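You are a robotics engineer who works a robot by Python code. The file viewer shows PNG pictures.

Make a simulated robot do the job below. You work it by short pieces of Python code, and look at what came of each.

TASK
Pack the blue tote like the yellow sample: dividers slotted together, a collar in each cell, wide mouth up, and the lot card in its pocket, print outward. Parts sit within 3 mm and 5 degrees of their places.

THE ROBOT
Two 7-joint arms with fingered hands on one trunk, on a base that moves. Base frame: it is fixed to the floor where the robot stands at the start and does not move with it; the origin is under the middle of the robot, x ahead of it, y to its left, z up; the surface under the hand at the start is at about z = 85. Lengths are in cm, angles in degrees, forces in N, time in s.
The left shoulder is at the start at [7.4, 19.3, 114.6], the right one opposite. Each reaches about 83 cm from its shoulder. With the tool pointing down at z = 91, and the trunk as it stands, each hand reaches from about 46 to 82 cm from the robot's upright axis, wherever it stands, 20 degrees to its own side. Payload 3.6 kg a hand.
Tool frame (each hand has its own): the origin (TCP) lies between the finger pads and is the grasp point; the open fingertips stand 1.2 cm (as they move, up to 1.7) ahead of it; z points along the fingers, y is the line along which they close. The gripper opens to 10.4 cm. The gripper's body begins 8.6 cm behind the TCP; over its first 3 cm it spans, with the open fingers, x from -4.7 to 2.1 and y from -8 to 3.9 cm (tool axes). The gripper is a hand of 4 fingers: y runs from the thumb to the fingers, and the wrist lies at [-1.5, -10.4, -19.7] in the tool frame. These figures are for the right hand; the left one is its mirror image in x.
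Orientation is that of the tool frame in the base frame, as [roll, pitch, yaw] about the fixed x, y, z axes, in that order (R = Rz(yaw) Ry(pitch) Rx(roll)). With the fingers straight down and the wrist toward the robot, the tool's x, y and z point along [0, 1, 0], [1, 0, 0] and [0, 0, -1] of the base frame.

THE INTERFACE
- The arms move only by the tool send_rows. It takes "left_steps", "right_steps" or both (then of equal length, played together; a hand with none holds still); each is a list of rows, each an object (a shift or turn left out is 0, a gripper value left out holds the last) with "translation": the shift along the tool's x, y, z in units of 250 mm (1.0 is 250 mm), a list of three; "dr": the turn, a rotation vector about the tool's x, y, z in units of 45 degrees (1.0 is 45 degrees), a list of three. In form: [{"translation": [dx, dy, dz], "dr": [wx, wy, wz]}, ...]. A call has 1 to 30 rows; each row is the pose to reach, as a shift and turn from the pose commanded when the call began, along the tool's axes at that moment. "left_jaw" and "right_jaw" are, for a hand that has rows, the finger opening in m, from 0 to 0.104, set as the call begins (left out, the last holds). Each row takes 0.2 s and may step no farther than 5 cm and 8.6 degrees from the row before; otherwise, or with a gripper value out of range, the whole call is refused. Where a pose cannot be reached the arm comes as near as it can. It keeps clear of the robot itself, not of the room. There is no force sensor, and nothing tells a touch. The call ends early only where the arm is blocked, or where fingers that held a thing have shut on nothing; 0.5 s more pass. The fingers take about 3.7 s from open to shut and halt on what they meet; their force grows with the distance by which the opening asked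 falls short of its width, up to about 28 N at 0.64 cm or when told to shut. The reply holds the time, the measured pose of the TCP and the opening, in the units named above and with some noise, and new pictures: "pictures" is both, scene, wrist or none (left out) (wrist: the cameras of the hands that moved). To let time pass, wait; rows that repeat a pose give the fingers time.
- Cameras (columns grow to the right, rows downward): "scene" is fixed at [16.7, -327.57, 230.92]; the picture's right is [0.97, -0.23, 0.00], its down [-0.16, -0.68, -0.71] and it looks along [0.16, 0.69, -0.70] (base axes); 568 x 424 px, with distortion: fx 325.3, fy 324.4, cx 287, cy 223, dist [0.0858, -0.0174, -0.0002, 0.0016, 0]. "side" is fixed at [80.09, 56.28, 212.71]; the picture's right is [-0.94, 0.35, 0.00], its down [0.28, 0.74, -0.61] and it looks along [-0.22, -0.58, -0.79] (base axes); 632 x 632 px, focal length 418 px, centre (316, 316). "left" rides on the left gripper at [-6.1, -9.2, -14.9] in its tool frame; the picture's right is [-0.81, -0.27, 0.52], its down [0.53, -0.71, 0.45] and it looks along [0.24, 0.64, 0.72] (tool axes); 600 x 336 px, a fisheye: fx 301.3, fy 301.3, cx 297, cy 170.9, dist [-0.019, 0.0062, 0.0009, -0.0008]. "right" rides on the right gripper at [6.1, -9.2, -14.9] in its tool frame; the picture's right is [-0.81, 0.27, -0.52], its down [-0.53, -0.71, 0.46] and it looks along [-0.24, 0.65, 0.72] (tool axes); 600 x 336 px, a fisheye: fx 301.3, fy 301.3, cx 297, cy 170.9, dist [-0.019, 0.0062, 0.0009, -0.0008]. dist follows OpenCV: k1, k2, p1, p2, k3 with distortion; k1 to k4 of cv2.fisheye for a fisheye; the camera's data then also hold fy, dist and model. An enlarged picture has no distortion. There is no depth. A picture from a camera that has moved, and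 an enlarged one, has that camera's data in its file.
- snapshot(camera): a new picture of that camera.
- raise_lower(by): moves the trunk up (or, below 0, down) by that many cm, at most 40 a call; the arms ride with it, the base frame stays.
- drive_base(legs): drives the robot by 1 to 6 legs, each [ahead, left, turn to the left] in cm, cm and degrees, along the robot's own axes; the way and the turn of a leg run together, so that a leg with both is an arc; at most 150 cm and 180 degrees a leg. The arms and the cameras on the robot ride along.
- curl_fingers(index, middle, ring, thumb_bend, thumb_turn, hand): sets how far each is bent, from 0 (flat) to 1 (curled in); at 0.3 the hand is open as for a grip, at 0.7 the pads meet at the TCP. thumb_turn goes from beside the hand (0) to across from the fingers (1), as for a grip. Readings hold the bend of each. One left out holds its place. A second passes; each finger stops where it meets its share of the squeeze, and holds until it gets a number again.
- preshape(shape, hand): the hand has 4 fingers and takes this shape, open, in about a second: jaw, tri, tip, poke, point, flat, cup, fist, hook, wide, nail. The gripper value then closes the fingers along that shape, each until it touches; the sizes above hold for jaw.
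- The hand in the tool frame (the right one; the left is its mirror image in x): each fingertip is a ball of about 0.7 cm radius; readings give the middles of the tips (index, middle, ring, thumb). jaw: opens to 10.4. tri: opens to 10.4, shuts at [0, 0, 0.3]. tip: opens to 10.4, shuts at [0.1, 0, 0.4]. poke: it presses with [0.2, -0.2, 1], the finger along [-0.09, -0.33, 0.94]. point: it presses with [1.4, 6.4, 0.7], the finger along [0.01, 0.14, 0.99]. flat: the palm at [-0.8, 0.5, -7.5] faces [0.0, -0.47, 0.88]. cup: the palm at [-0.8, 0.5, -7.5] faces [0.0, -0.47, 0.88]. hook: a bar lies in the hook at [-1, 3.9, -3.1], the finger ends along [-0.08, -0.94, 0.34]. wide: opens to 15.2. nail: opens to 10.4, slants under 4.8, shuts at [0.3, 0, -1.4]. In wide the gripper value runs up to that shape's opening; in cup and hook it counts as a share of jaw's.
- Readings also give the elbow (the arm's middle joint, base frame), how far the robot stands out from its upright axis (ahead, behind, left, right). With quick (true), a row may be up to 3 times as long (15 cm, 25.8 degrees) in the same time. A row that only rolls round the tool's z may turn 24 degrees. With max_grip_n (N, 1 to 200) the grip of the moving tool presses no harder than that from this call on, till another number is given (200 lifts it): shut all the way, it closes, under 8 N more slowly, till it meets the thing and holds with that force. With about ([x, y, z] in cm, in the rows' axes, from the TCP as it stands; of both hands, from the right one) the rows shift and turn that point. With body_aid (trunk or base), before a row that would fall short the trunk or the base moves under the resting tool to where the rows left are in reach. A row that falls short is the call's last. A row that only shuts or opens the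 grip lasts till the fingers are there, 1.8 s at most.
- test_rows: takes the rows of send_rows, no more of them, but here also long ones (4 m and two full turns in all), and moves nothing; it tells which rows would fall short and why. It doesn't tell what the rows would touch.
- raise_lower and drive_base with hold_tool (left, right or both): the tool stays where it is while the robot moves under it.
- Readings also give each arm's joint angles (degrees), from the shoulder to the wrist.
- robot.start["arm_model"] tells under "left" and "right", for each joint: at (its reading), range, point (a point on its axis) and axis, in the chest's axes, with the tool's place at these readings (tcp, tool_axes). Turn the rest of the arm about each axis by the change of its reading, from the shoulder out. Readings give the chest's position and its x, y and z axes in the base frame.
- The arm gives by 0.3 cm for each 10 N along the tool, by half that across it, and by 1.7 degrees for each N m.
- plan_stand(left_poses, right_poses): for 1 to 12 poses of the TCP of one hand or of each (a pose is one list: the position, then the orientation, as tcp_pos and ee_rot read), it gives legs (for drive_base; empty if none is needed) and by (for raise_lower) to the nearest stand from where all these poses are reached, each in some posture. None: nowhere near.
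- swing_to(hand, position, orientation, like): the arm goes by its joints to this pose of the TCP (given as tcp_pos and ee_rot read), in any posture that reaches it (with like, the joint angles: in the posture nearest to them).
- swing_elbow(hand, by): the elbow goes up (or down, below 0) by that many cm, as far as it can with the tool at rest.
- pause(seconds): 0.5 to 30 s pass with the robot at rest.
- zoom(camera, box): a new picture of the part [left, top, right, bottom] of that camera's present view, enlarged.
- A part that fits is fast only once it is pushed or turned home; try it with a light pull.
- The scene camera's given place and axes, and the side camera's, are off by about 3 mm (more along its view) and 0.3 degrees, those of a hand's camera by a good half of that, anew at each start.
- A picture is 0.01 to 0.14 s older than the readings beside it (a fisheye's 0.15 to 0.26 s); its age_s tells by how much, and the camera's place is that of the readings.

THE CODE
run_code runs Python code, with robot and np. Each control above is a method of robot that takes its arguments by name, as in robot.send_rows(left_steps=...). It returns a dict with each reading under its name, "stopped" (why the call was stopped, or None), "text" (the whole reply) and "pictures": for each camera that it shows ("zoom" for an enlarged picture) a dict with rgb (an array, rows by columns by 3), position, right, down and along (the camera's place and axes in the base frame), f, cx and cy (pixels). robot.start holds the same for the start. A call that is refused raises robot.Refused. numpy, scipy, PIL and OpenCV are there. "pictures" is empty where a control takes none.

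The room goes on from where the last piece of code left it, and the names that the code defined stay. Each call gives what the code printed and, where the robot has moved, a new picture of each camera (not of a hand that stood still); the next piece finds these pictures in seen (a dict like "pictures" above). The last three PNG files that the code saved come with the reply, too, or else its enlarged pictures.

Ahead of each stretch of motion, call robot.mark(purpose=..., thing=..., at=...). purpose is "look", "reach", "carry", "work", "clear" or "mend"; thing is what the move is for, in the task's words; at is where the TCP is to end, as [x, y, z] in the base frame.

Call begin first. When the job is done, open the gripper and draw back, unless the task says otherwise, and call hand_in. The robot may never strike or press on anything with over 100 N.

Request:
begin()

```text
The code runs in /workdir/runs/start0.
time: 0.0
left_tcp_pos: [53.59, 22.94, 118.62]
left_ee_rot: [180.0, 0.1, 90.0]
left_opening: 10.37
left_shape: jaw
left_bend: [0.3, 0.3, 0.3, 0.3, 0.97]
left_fingertips: [[-0.57, 5.77, 0.24], [1.14, 5.89, 0.45], [2.85, 5.97, -0.02], [-0.02, -5.93, 0.17]]
left_joint angles: [120.3, 44.4, -42.6, 99.8, 66.8, -112.2, 40.2]
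left_elbow: [31.03, 39.91, 117.21]
right_tcp_pos: [42.09, -21.48, 109.51]
right_ee_rot: [-180.0, 0.0, 90.0]
right_opening: 10.37
right_shape: jaw
right_bend: [0.3, 0.3, 0.3, 0.3, 0.97]
right_fingertips: [[0.65, 5.79, 0.27], [-1.16, 5.84, 0.39], [-2.76, 5.87, -0.02], [-0.01, -5.94, 0.19]]
right_joint angles: [99.6, 55.8, -29.8, 134.6, -105.9, 114.9, -120.8]
right_elbow: [26.06, -43.92, 110.78]
trunk travel left (down, up): [-38.0, 15.6]
robot x, y, heading: [-0.2, 0.0, 0.1]
stands out: [61.1, 26.4, 47.6, 51.9]
chest position: [5.72, -0.02, 115.61]
chest axes: [[0.8682, 0.0, -0.4963], [0.0, 1.0, 0.0], [0.4963, 0.0, 0.8682]]
at 0 s; pictures: scene, right, left, side
```

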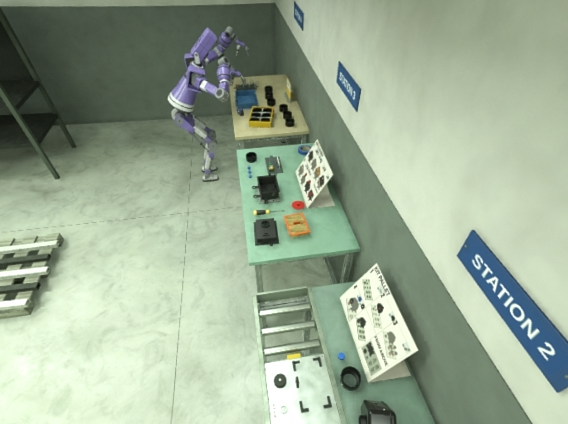

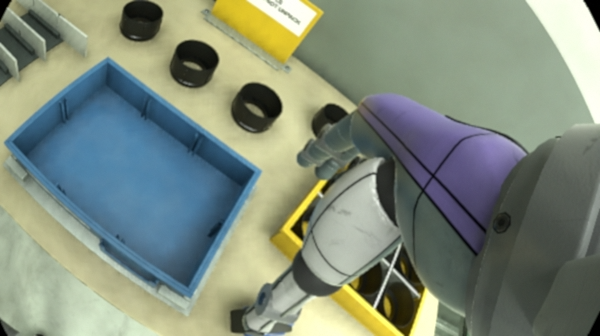

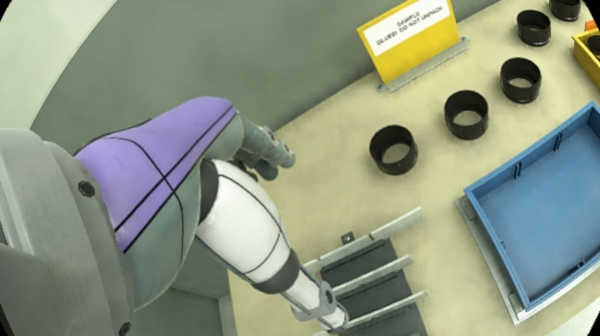

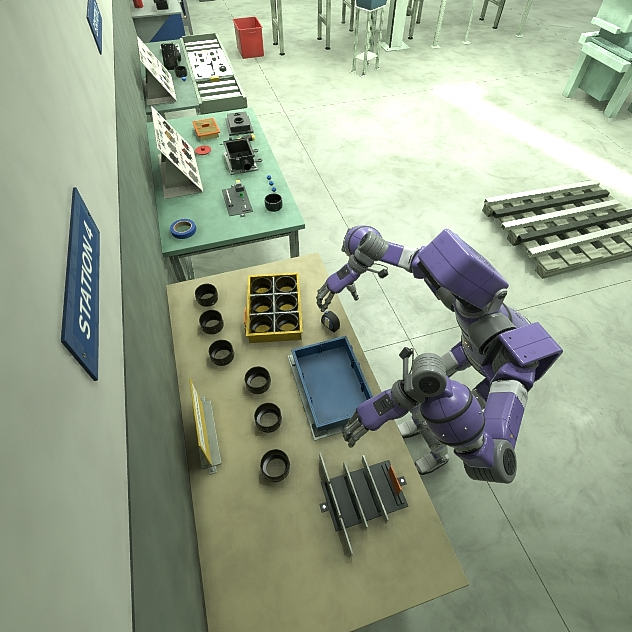

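```python
print(robot.start.keys())
for k,v in robot.start.items():
    if k not in('pictures','text'): print(k,v)
for k,v in robot.start['pictures'].items():
    print(k,{a:b for a,b in v.items() if a!='rgb'})
r=robot.zoom(camera='side',box=[220,250,330,360])
r=robot.zoom(camera='side',box=[275,325,395,445])
r=robot.zoom(camera='side',box=[305,440,425,560])
print({a:b for a,b in r['pictures']['zoom'].items() if a!='rgb'}, r['pictures']['zoom']['rgb'].shape)
```

```text
dict_keys(['stopped', 'text', 'time', 'left_tcp_pos', 'left_ee_rot', 'left_opening', 'left_shape', 'left_bend', 'left_fingertips', 'left_joint angles', 'left_elbow', 'right_tcp_pos', 'right_ee_rot', 'right_opening', 'right_shape', 'right_bend', 'right_fingertips', 'right_joint angles', 'right_elbow', 'trunk travel left (down, up)', 'robot x, y, heading', 'stands out', 'chest position', 'chest axes', 'pictures', 'arm_model'])
stopped None
time 0.0
left_tcp_pos [53.59, 22.94, 118.62]
left_ee_rot [180.0, 0.1, 90.0]
left_opening 10.37
left_shape jaw
left_bend [0.3, 0.3, 0.3, 0.3, 0.97]
left_fingertips [[-0.57, 5.77, 0.24], [1.14, 5.89, 0.45], [2.85, 5.97, -0.02], [-0.02, -5.93, 0.17]]
left_joint angles [120.3, 44.4, -42.6, 99.8, 66.8, -112.2, 40.2]
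left_elbow [31.03, 39.91, 117.21]
right_tcp_pos [42.09, -21.48, 109.51]
right_ee_rot [-180.0, 0.0, 90.0]
right_opening 10.37
right_shape jaw
right_bend [0.3, 0.3, 0.3, 0.3, 0.97]
right_fingertips [[0.65, 5.79, 0.27], [-1.16, 5.84, 0.39], [-2.76, 5.87, -0.02], [-0.01, -5.94, 0.19]]
right_joint angles [99.6, 55.8, -29.8, 134.6, -105.9, 114.9, -120.8]
right_elbow [26.06, -43.92, 110.78]
trunk travel left (down, up) [-38.0, 15.6]
robot x, y, heading [-0.2, 0.0, 0.1]
stands out [61.1, 26.4, 47.6, 51.9]
chest position [5.72, -0.02, 115.61]
chest axes [[0.8682, 0.0, -0.4963], [0.0, 1.0, 0.0], [0.4963, 0.0, 0.8682]]
arm_model {'left': {'at': [120.34, 44.44, -42.65, 99.81, 66.84, -112.23, 40.16], 'range': [[-66.0, 170.0], [-23.0, 147.0], [-147.0, 147.0], [2.0, 144.0], [-164.0, 164.0], [-115.0, 115.0], [-172.0, 172.0]], 'point': [[2.0, 12.46, 0.0], [2.0, 19.26, 0.0], [7.77, 25.81, 3.38], [21.34, 39.69, 13.8], [22.5, 35.97, 22.65], [21.17, 24.3, 38.32], [26.23, 24.3, 36.14]], 'axis': [[0.0, -1.0, 0.0], [-0.5051, 0.0, 0.863], [-0.6162, -0.7001, -0.3607], [0.7867, -0.5252, -0.3245], [0.0677, 0.5959, -0.8002], [-0.2548, -0.7651, -0.5913], [-0.9185, 0.0004, 0.3954]], 'slides': [False, False, False, False, False, False, False], 'tcp': [40.02, 22.79, 26.37], 'tool_axes': [[-0.0002, 1.0, -0.0014], [0.8685, 0.0009, 0.4956], [0.4956, -0.0011, -0.8685]]}, 'right': {'at': [99.61, 55.81, -29.81, 134.58, -105.92, 114.88, -120.8], 'range': [[-66.0, 170.0], [-23.0, 147.0], [-147.0, 147.0], [2.0, 144.0], [-164.0, 164.0], [-115.0, 115.0], [-172.0, 172.0]], 'point': [[2.0, -12.46, 0.0], [2.0, -19.26, 0.0], [7.19, -27.0, 0.88], [20.05, -44.26, 5.62], [19.86, -38.22, 13.17], [15.87, -22.95, 24.77], [20.93, -22.95, 22.6]], 'axis': [[0.0, -1.0, 0.0], [0.167, 0.0, -0.986], [0.554, -0.8272, 0.0938], [-0.7907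, -0.4876, 0.3703], [-0.2033, 0.7796, 0.5924], [-0.3385, 0.5118, -0.7896], [0.919, -0.0004, -0.3943]], 'slides': [False, False, False, False, False, False, False], 'tcp': [34.74, -21.46, 12.84], 'tool_axes': [[0.0003, 1.0, -0.0005], [0.868, 0.0, 0.4966], [0.4966, -0.0005, -0.868]]}}
scene {'position': array([  16.7 , -327.57,  230.92]), 'right': array([ 0.973 , -0.2306,  0.    ]), 'down': array([-0.1623, -0.6847, -0.7105]), 'along': array([ 0.1638,  0.6913, -0.7037]), 'f': 325.3, 'cx': 287.0, 'cy': 223.0, 'fy': 324.4, 'dist': array([ 0.0858, -0.0174, -0.0002,  0.0016,  0.    ]), 'model': 'radial', 'age_s': 0.06}
right {'position': array([ 33.1 , -15.27, 124.46]), 'right': array([ 0.2737, -0.8107,  0.5176]), 'down': array([-0.7133, -0.5321, -0.4561]), 'along': array([ 0.6452, -0.2443, -0.724 ]), 'f': 301.3, 'cx': 297.0, 'cy': 170.9, 'fy': 301.3, 'dist': array([-0.019 ,  0.0062,  0.0009, -0.0008]), 'model': 'fisheye', 'age_s': 0.254}
left {'position': array([ 44.52,  16.71, 133.67]), 'right': array([-0.2751, -0.8111, -0.5162]), 'down': array([-0.7139,  0.532 , -0.4554]), 'along': array([ 0.6439,  0.2432, -0.7254]), 'f': 301.3, 'cx': 297.0, 'cy': 170.9, 'fy': 301.3, 'dist': array([-0.019 ,  0.0062,  0.0009, -0.0008]), 'model': 'fisheye', 'age_s': 0.218}
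side {'position': array([ 80.09,  56.28, 212.71]), 'right': array([-0.9351,  0.3544,  0.    ]), 'down': array([ 0.2794,  0.7374, -0.615 ]), 'along': array([-0.2179, -0.5751, -0.7885]), 'f': 418.1, 'cx': 316.0, 'cy': 316.0, 'age_s': 0.063}
{'position': array([ 80.09,  56.28, 212.71]), 'right': array([-0.9351,  0.3544,  0.    ]), 'down': array([ 0.2794,  0.7374, -0.615 ]), 'along': array([-0.2179, -0.5751, -0.7885]), 'f': 2201.9, 'cx': 57.9, 'cy': -653.1, 'age_s': 0.063} (632, 632, 3)
at 0 s; pictures: 002_zoom.png, 003_zoom.png, 004_zoom.png
```

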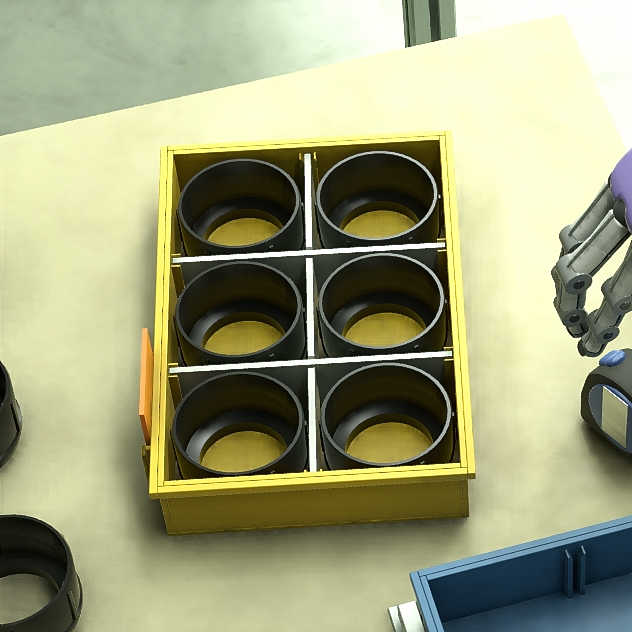

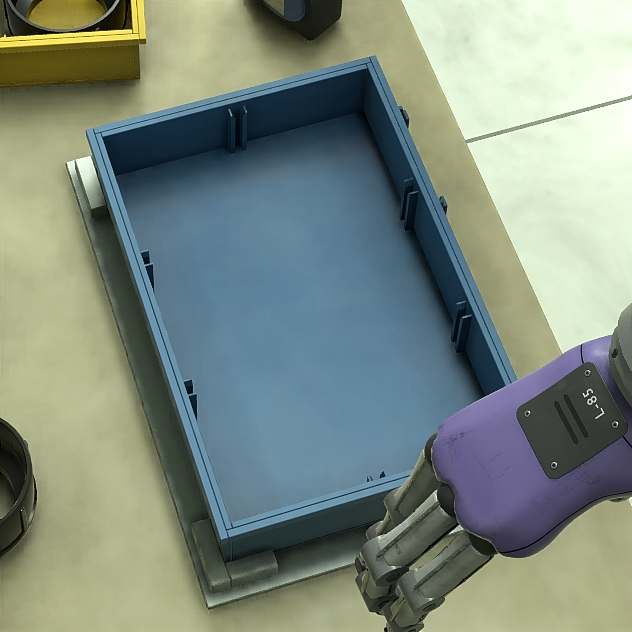

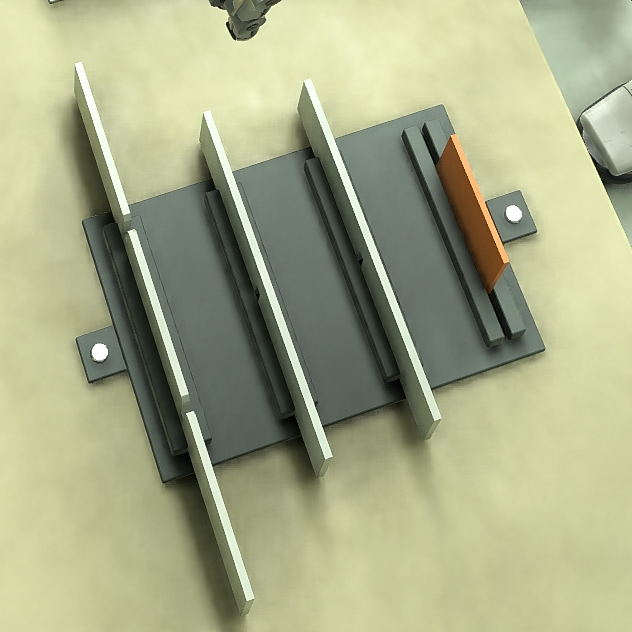

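```python
r=robot.zoom(camera='side',box=[180,275,290,385])
r=robot.zoom(camera='side',box=[205,360,330,490])
r=robot.zoom(camera='scene',box=[225,70,305,140])
```

```text
at 0 s; pictures: 005_zoom.png, 006_zoom.png, 007_zoom.png
```

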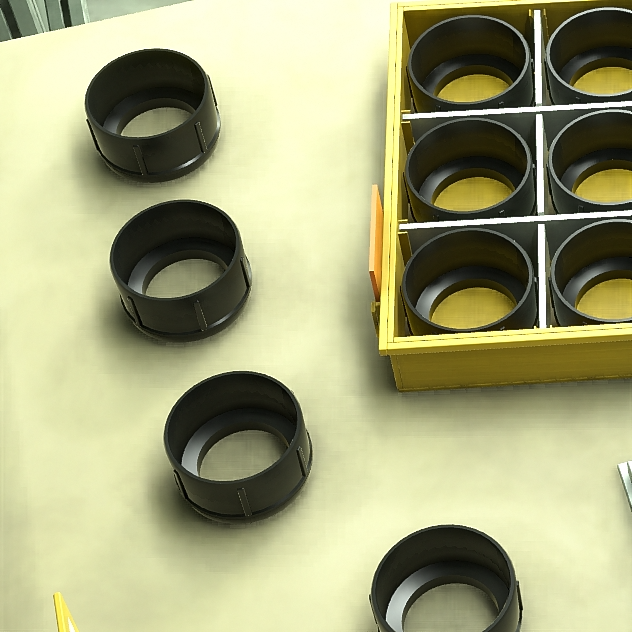

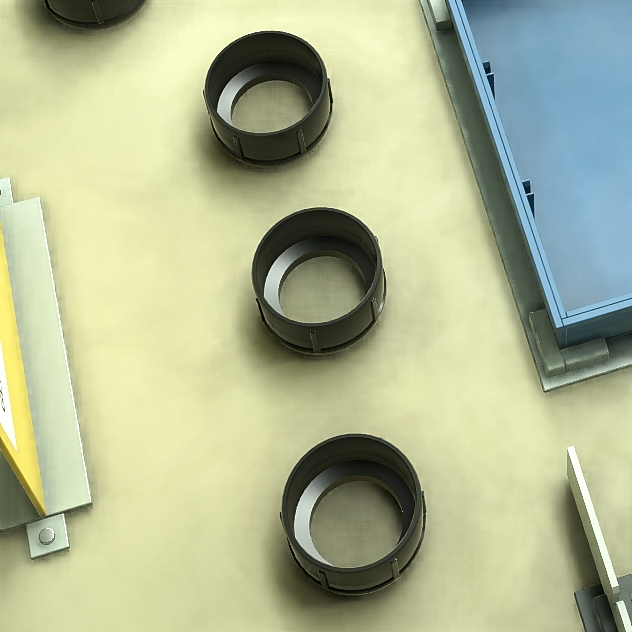

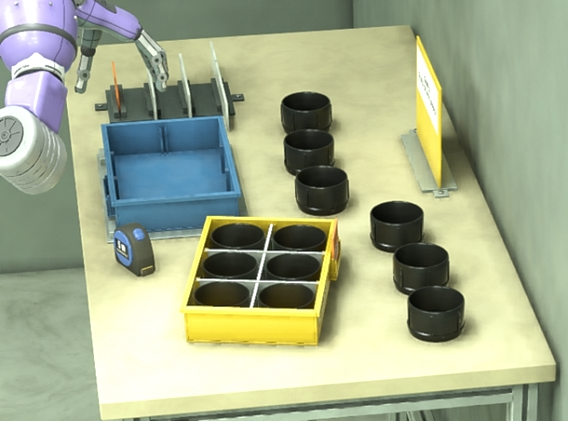

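```python
r=robot.zoom(camera='right',box=[0,40,280,320])
print({a:b for a,b in r['pictures']['zoom'].items() if a!='rgb'}, r['pictures']['zoom']['rgb'].shape)
r=robot.zoom(camera='left',box=[280,190,440,336])
print({a:b for a,b in r['pictures']['zoom'].items() if a!='rgb'}, r['pictures']['zoom']['rgb'].shape)
r=robot.zoom(camera='right',box=[0,0,140,100])
```

```text
{'position': array([ 33.1 , -15.27, 124.46]), 'right': array([ 0.2737, -0.8107,  0.5176]), 'down': array([-0.7133, -0.5321, -0.4561]), 'along': array([ 0.6452, -0.2443, -0.724 ]), 'f': 336.2, 'cx': 618.8, 'cy': 275.2, 'age_s': 0.254} (600, 600, 3)
{'position': array([ 44.52,  16.71, 133.67]), 'right': array([-0.2751, -0.8111, -0.5162]), 'down': array([-0.7139,  0.532 , -0.4554]), 'along': array([ 0.6439,  0.2432, -0.7254]), 'f': 922.4, 'cx': 58.3, 'cy': -42.0, 'age_s': 0.218} (600, 600, 3)
at 0 s; pictures: 008_zoom.png, 009_zoom.png, 010_zoom.png
```

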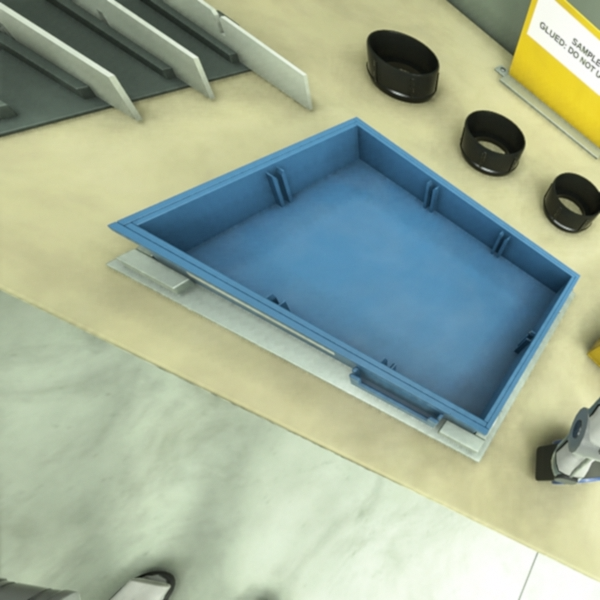

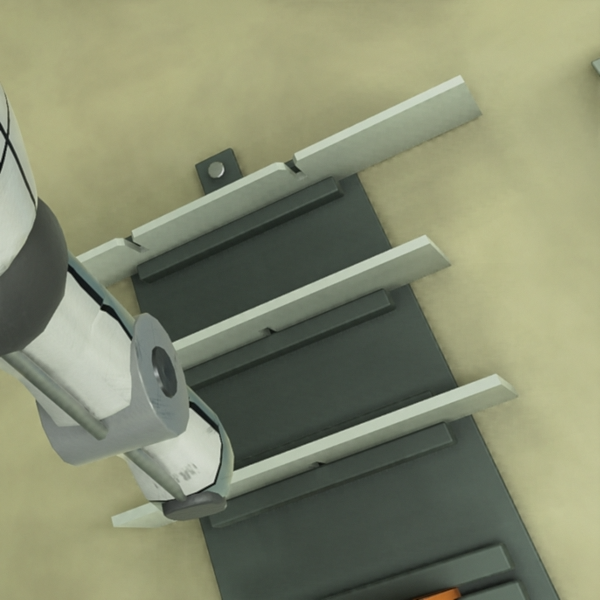

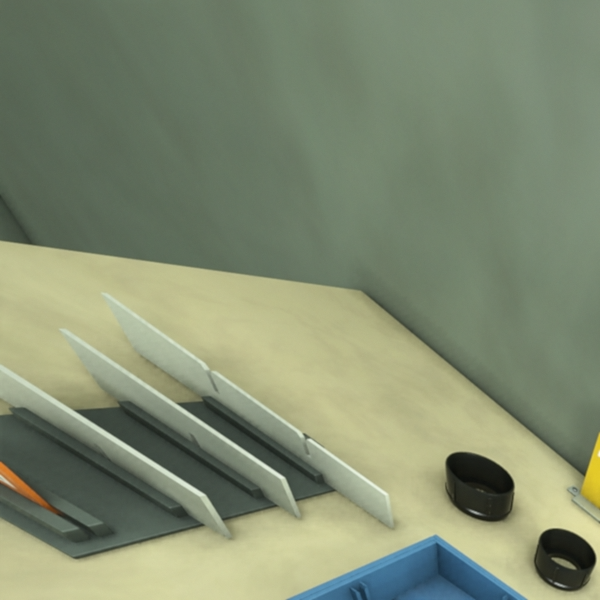

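```python
import cv2, pickle
from PIL import Image, ImageDraw
from scipy.spatial.transform import Rotation as Rot
from scipy.optimize import least_squares
np.set_printoptions(precision=2,suppress=True,linewidth=160)
def Z(cam,box):
    return robot.zoom(camera=cam,box=[int(b) for b in box])['pictures']['zoom']
def ray(p,u,v):
    x=(u-p['cx'])/p['f']; y=(v-p['cy'])/p.get('fy',p['f'])
    if p.get('model')=='fisheye':
        K=np.array([[p['f'],0,p['cx']],[0,p['fy'],p['cy']],[0,0,1.]])
        x,y=cv2.fisheye.undistortPoints(np.array([[[u,v]]],float),K,np.array(p['dist'],float))[0,0]
    elif p.get('model')=='radial':
        K=np.array([[p['f'],0,p['cx']],[0,p['fy'],p['cy']],[0,0,1.]])
        x,y=cv2.undistortPoints(np.array([[[u,v]]],float),K,np.array(p['dist'],float))[0,0]
    d=x*p['right']+y*p['down']+p['along']
    return np.array(p['position'],float),d/np.linalg.norm(d)
def proj(p,P):
    P=np.atleast_2d(np.array(P,float))-p['position']
    X=P@p['right'];Y=P@p['down'];W=P@p['along']
    if p.get('model')=='fisheye':
        r=np.hypot(X,Y);th=np.arctan2(r,W);k=p['dist']
        td=th*(1+k[0]*th**2+k[1]*th**4+k[2]*th**6+k[3]*th**8)
        x=X/r*td;y=Y/r*td
    elif p.get('model')=='radial':
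        x=X/W;y=Y/W;k=p['dist'];r2=x*x+y*y;s=1+k[0]*r2+k[1]*r2**2+k[4]*r2**3
        x,y=x*s+2*k[2]*x*y+k[3]*(r2+2*x*x),y*s+k[2]*(r2+2*y*y)+2*k[3]*x*y
    else: x=X/W;y=Y/W
    return np.stack([p['cx']+p['f']*x,p['cy']+p.get('fy',p['f'])*y],1)
def onz(p,u,v,z):
    o,d=ray(p,u,v); return o+d*(z-o[2])/d[2]
def tri(*obs):
    A=np.zeros((3,3));b=np.zeros(3);rs=[]
    for p,u,v in obs:
        o,d=ray(p,u,v);M=np.eye(3)-np.outer(d,d);A+=M;b+=M@o;rs.append((o,M))
    X=np.linalg.solve(A,b)
    return X,np.array([np.linalg.norm(M@(X-o)) for o,M in rs])
_n=[0]
def show(p,pts=None,lines=None,crop=None,s=1,name=None,gamma=1):
    im=p['rgb']
    if gamma!=1: im=(255*(im/255.)**gamma).astype(np.uint8)
    x0=y0=0
    if crop: x0,y0,x1,y1=crop; im=im[y0:y1,x0:x1]
    im=cv2.resize(im,None,fx=s,fy=s,interpolation=cv2.INTER_CUBIC).copy()
    f=lambda uv:((uv-[x0,y0]+0.5)*s-0.5)
    if lines is not None:
        for L in lines:
            L=np.array(L,float)
            L=np.concatenate([np.linspace(L[i],L[i+1],8) for i in range(len(L)-1)])
            uv=f(proj(p,L)); cv2.polylines(im,[np.round(uv*16).astype(np.int32)],False,(255,0,0),1,cv2.LINE_AA,4)
    if pts is not None:
        for uv in f(proj(p,pts)):
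            cv2.circle(im,tuple(int(a) for a in np.round(uv*16)),32,(255,0,255),-1,cv2.LINE_AA,4)
    _n[0]+=1
    Image.fromarray(im).save(name or f'v{_n[0]}.png')
S0=robot.start['pictures']
sT=Z('side',[280,330,388,438]); rT=Z('right',[0,40,280,320]); lT=Z('left',[440,90,600,336])
for p in (sT,rT,lT): show(p,s=2)
```

```text
at 0 s; pictures: v1.png, v2.png, v3.png
```

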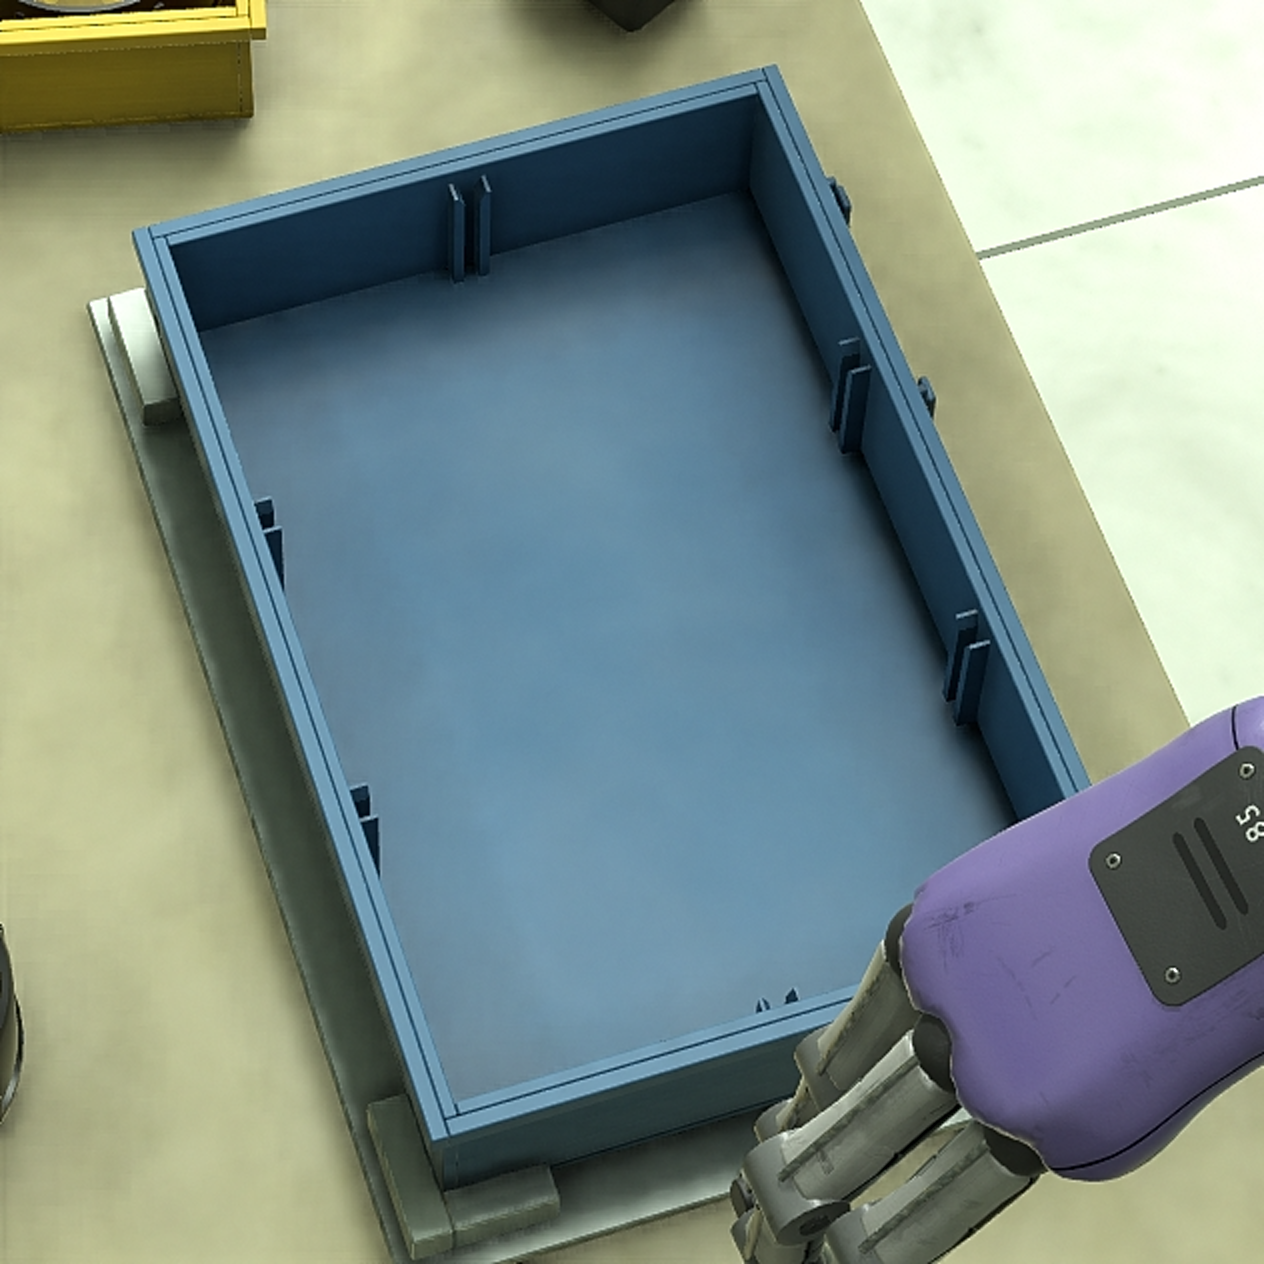

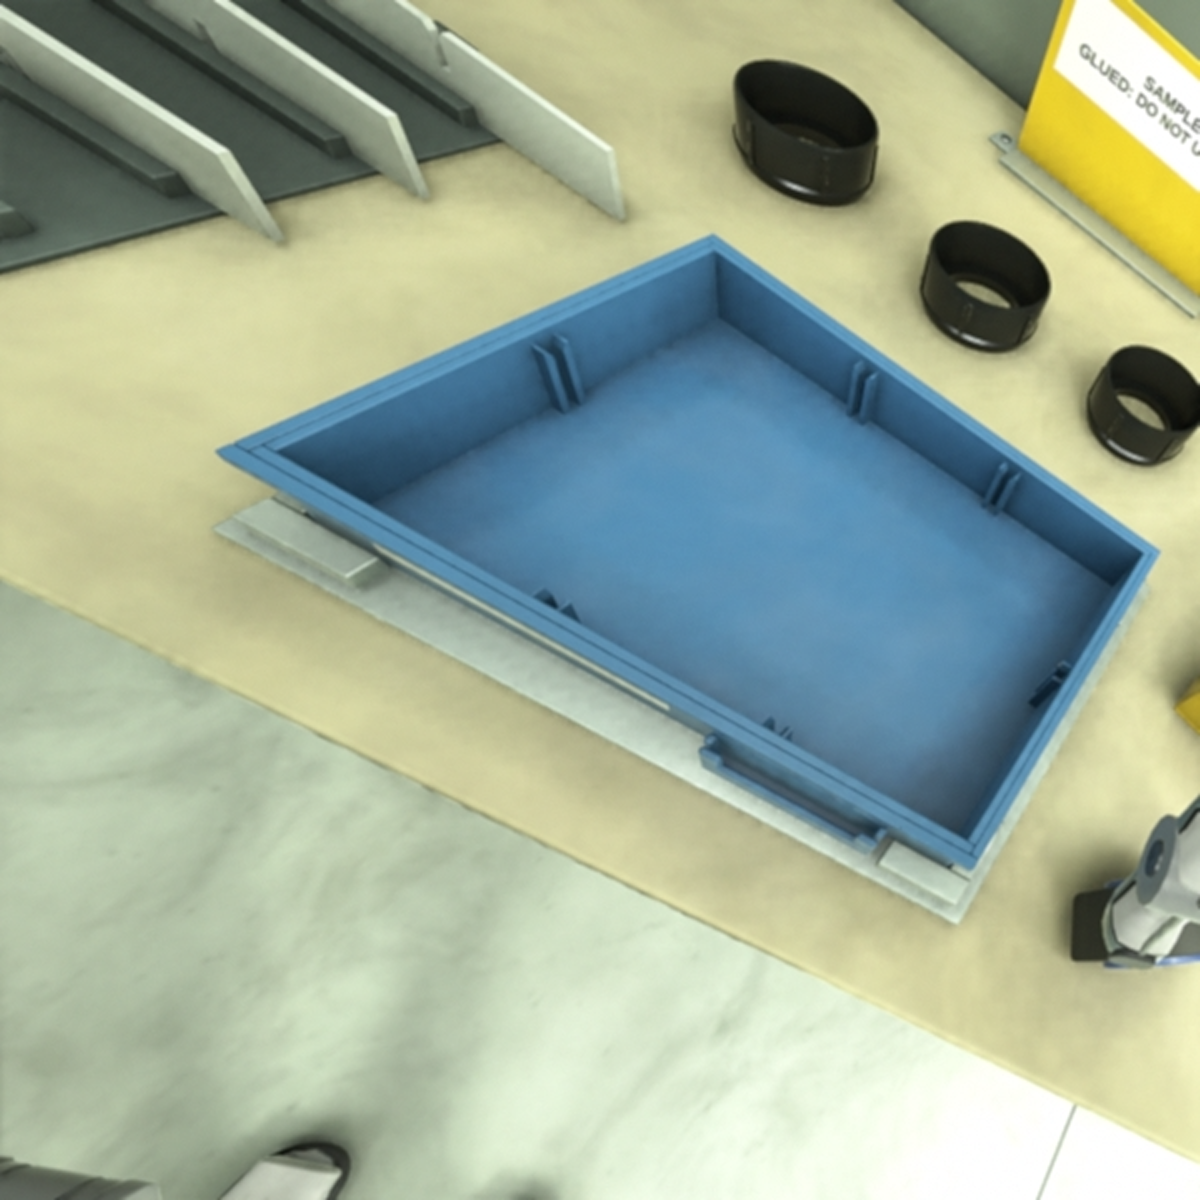

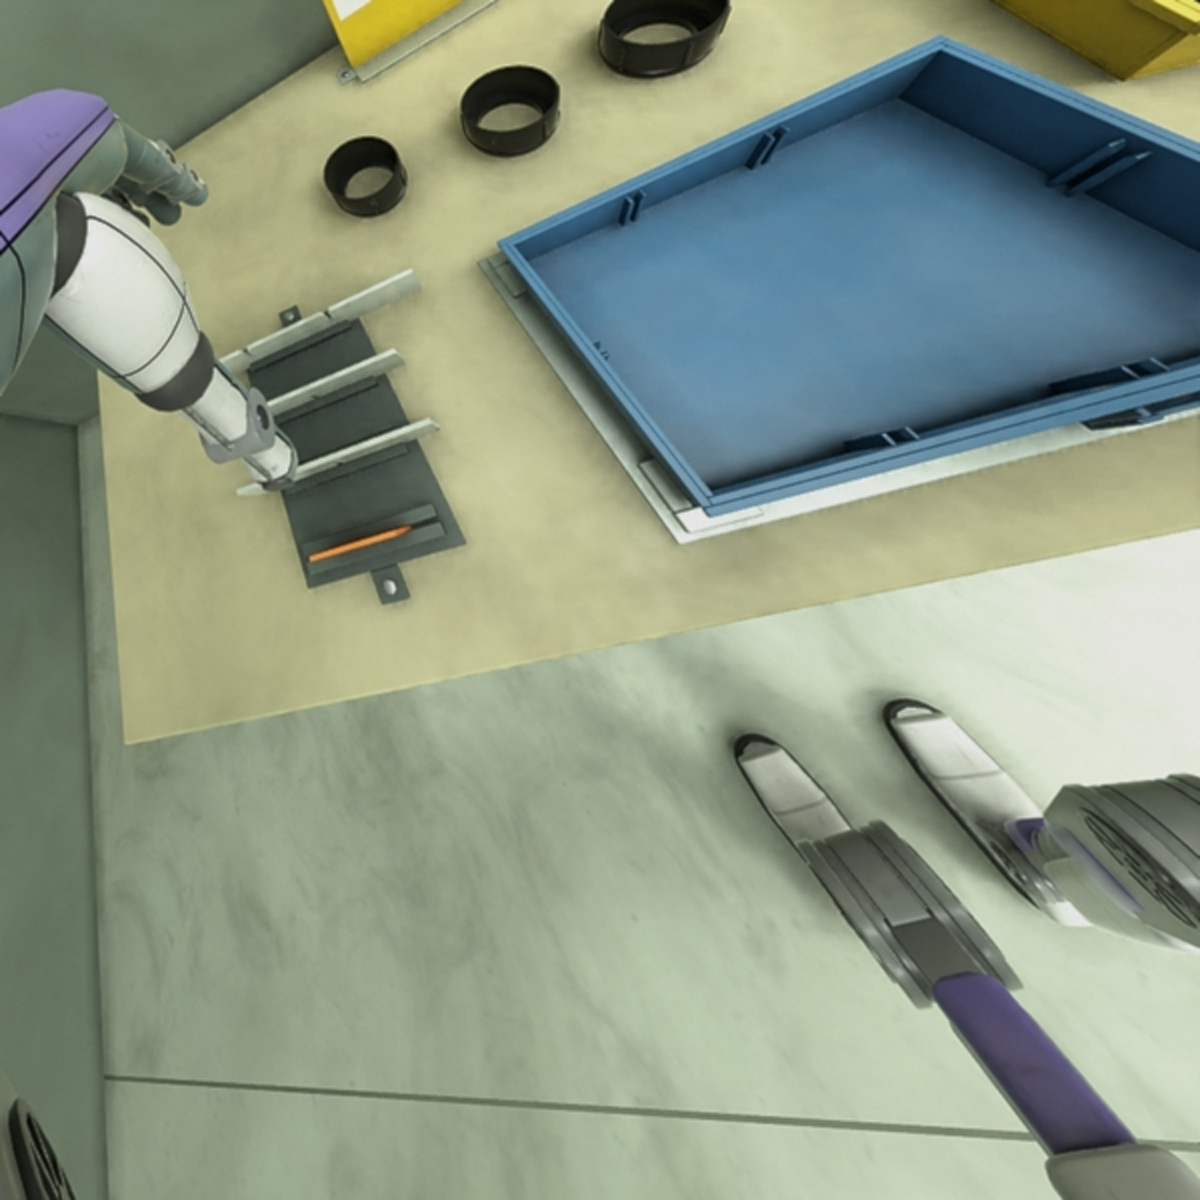

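```python
def o2(p,u,v,s=2): return (p,(u+.5)/s-.5,(v+.5)/s-.5)
F={
'far-left outer':[o2(sT,433,1139),o2(rT,712,234),o2(lT,498,242)],
'far-right outer':[o2(sT,132,231),o2(rT,1160,552),o2(lT,941,36)],
'near-right outer':[o2(sT,776,65),o2(rT,971,868)],
'near-left outer':[o2(rT,216,453),o2(lT,708,517)],
'far-left inner':[o2(sT,456,1103),o2(rT,716,251),o2(lT,517,247)],
'far-right inner':[o2(sT,169,246),o2(rT,1142,552),o2(lT,937,52)],
'near-right inner':[o2(sT,757,93),o2(rT,967,838)],
'near-left inner':[o2(rT,277,451),o2(lT,712,489)],
'far-right floor':[o2(sT,199,331),o2(rT,1112,586),o2(lT,898,98)],
'plate near-left':[o2(rT,214,528),o2(lT,680,543)],
'longdiv right top':[o2(rT,611,148),o2(lT,412,271)],
'short1 right top':[o2(rT,394,113),o2(lT,394,350)],
'short2 right top':[o2(rT,225,151),o2(lT,428,421)],
}
for k,v in F.items():
    X,e=tri(*v); print(k,X,e, tri(*v[-2:])[0])
sR=Z('side',[312,450,420,558]); lR=Z('left',[280,190,440,336])
show(sR,s=2);show(lR,s=2)
try:
    lR2=Z('left',[330,300,440,400]);show(lR2,s=2)
except Exception as e: print(e)
```

```text
far-left outer [61.28  7.97 91.04] [0.19 0.23 0.19] [60.99  7.91 91.38]
far-right outer [ 59.54 -21.92  90.71] [0.17 0.17 0.24] [ 59.25 -21.75  91.09]
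near-right outer [ 39.19 -20.57  90.48] [0.22 0.22] [ 39.19 -20.57  90.48]
near-left outer [40.94  9.29 91.09] [0.16 0.16] [40.94  9.29 91.09]
far-left inner [60.33  7.13 90.96] [0.23 0.17 0.29] [59.97  7.02 91.44]
far-right inner [ 58.72 -20.88  90.76] [0.15 0.17 0.15] [ 58.49 -20.72  91.05]
near-right inner [ 40.18 -19.78  90.55] [0.21 0.21] [ 40.18 -19.78  90.55]
near-left inner [41.91  8.21 91.35] [0.28 0.28] [41.91  8.21 91.35]
far-right floor [ 58.3  -20.64  86.31] [0.14 0.08 0.16] [ 58.4  -20.75  86.21]
plate near-left [39.78 10.73 85.78] [0.17 0.17] [39.78 10.73 85.78]
longdiv right top [62.84 14.95 90.5 ] [0.01 0.01] [62.84 14.95 90.5 ]
short1 right top [57.3  20.01 90.53] [0.05 0.05] [57.3  20.01 90.53]
short2 right top [51.37 20.54 90.32] [0.07 0.07] [51.37 20.54 90.32]
400 is not a number from 0 to 336
at 0 s; pictures: v4.png, v5.png
```

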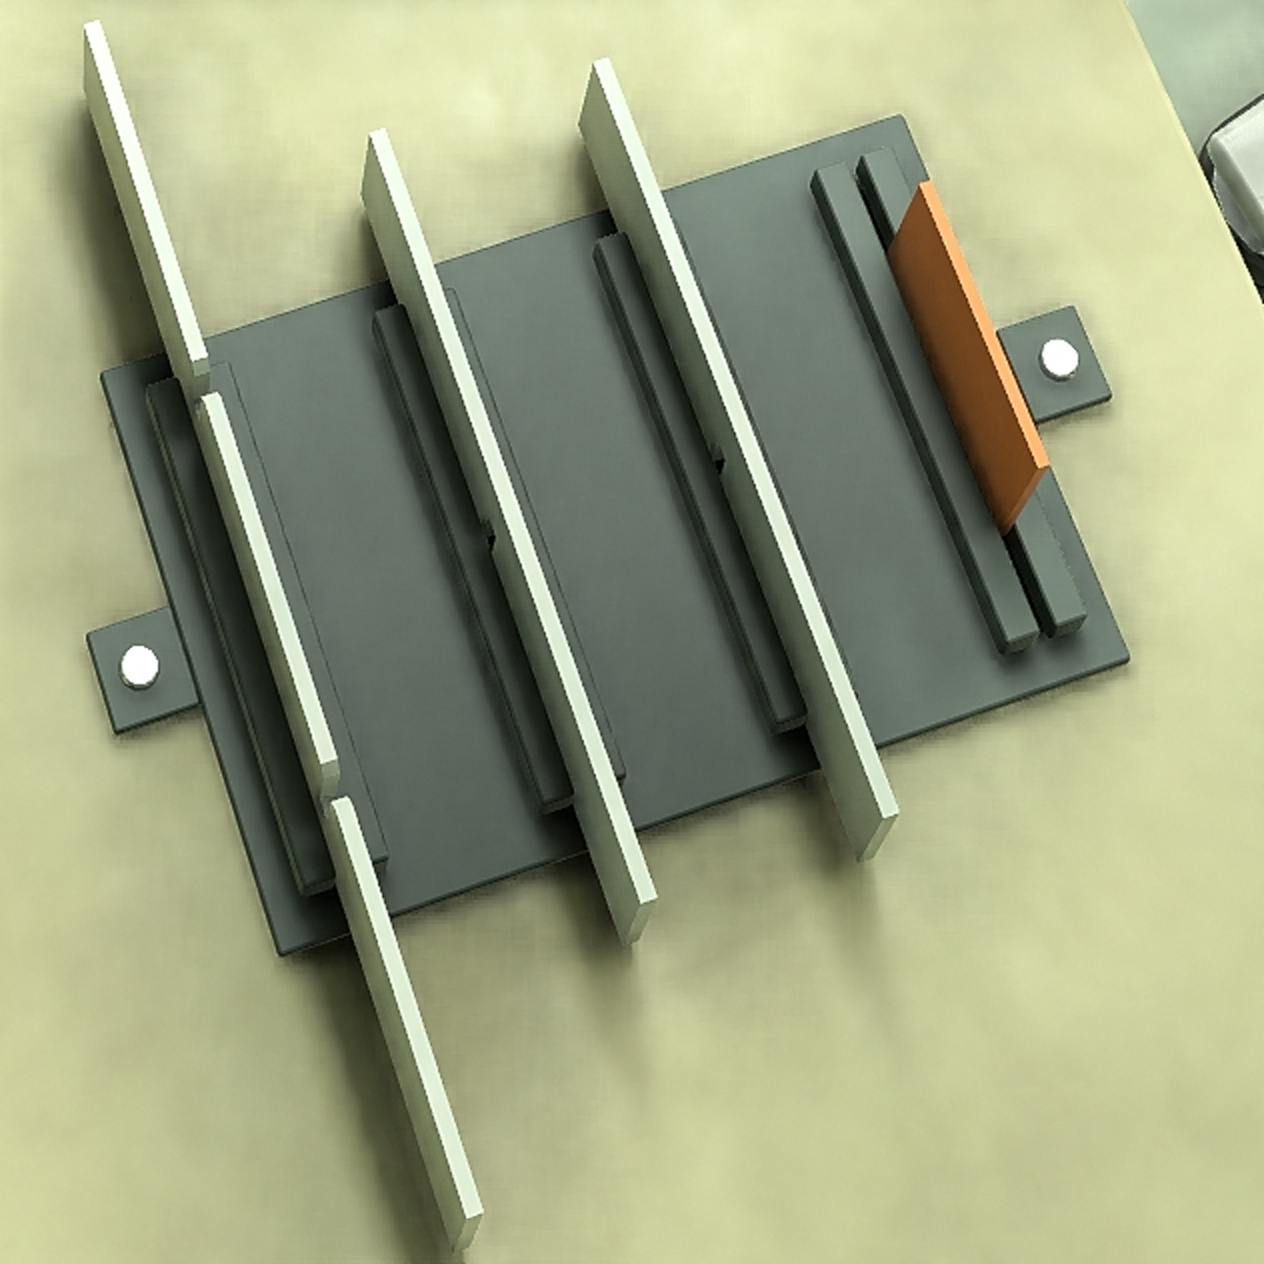

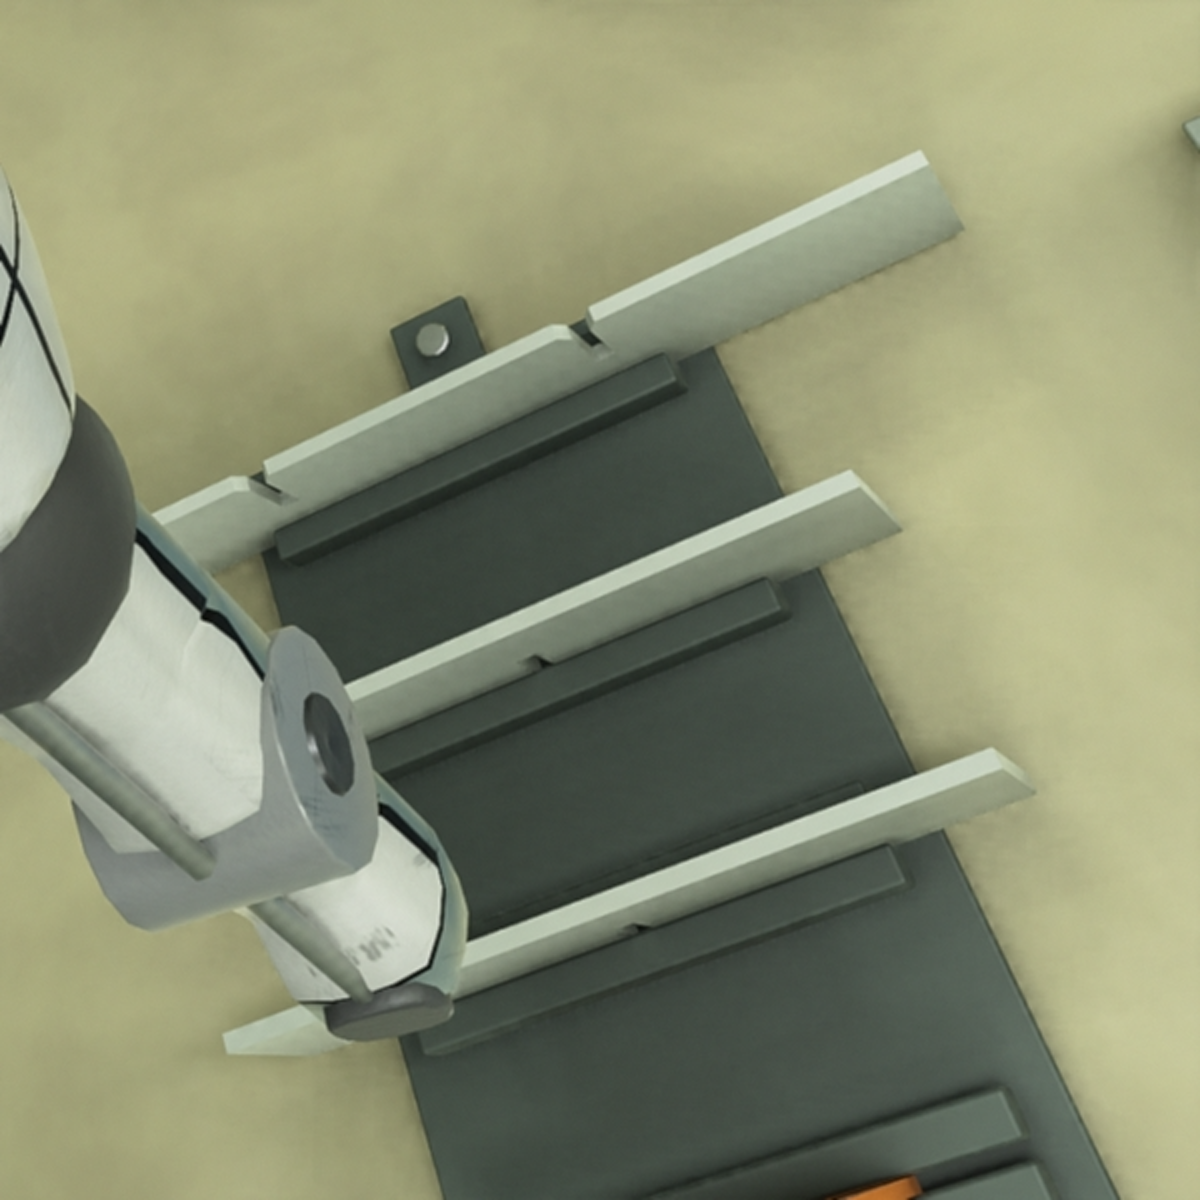

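```python
a=Z('right',[0,40,60,130]); show(a,s=1.5)
rP=Z('right',[85,215,175,305]); show(rP,s=2,gamma=0.8)
sY=Z('side',[232,298,272,344]); show(sY,s=1.5)
```

```text
at 0 s; pictures: v6.png, v7.png, v8.png
```

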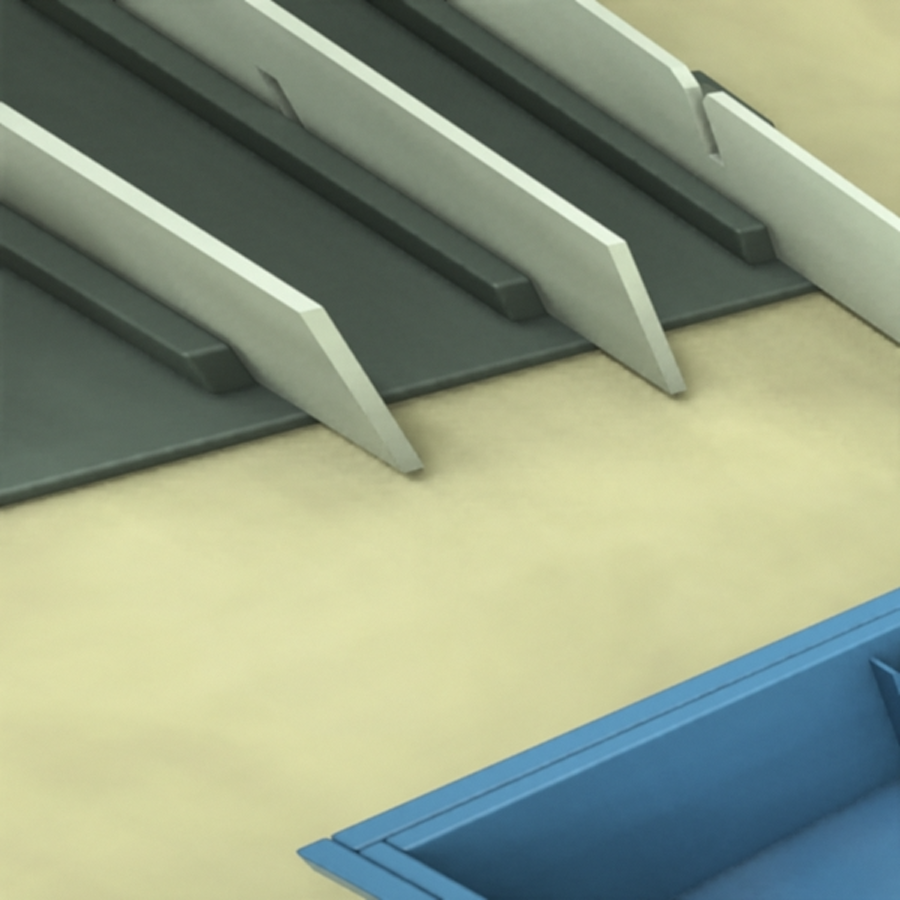

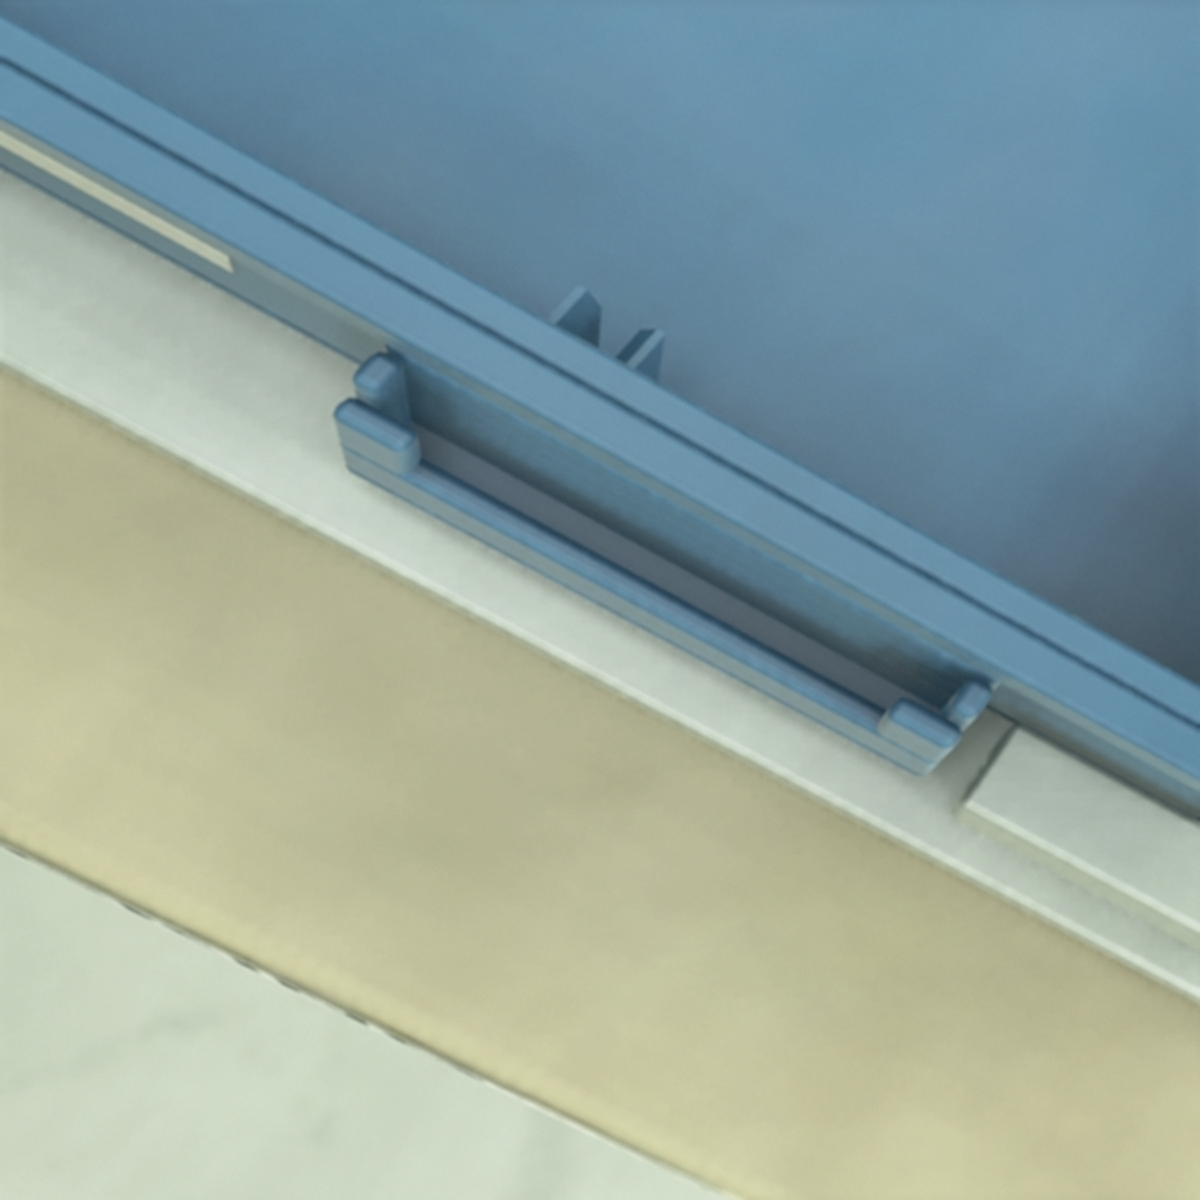

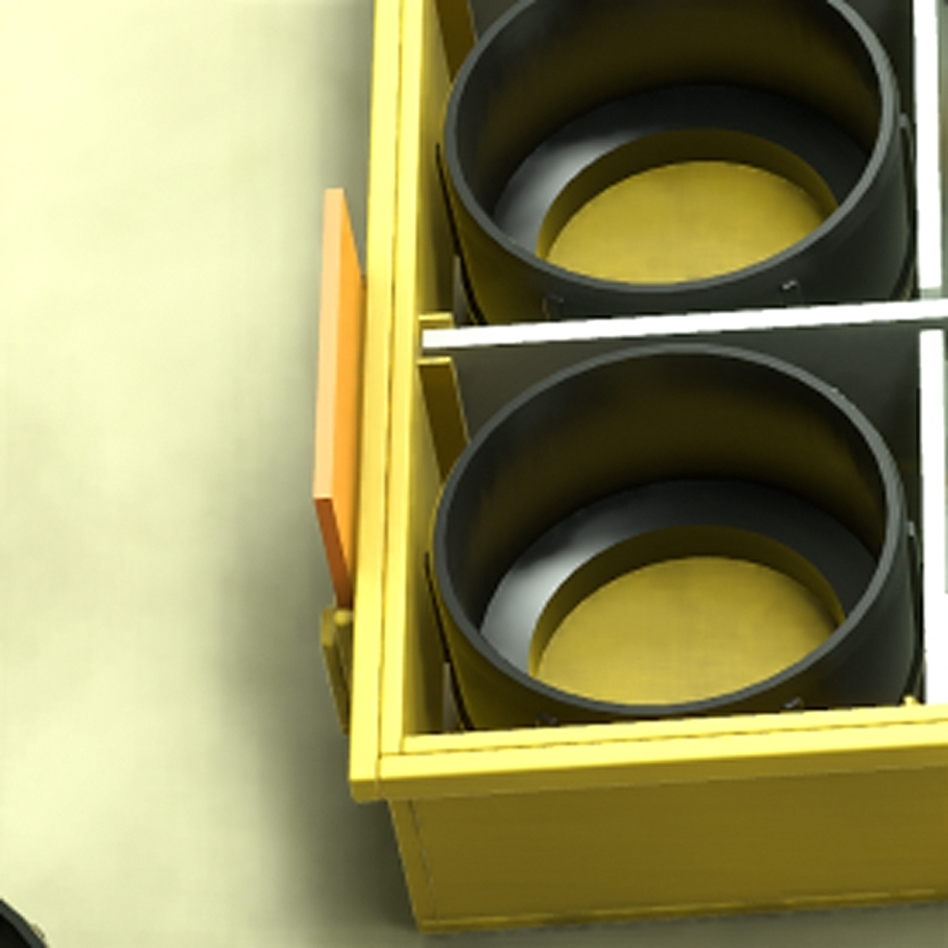

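```python
print(proj(S0['right'],[45,30,90]),proj(S0['left'],[45,30,90]))
for cam,box in (('right',[0,20,12,160]),('left',[290,324,460,336]),('scene',[232,76,262,100])):
    try:
        p=Z(cam,box); show(p,s=2); print(p['f']); globals()['c_'+cam]=p
    except Exception as e: print(e)
```

```text
[[-38.65  60.55]] [[379.57 359.85]]
287.1
837.2
5044.2
at 0 s; pictures: v9.png, v10.png, v11.png
```

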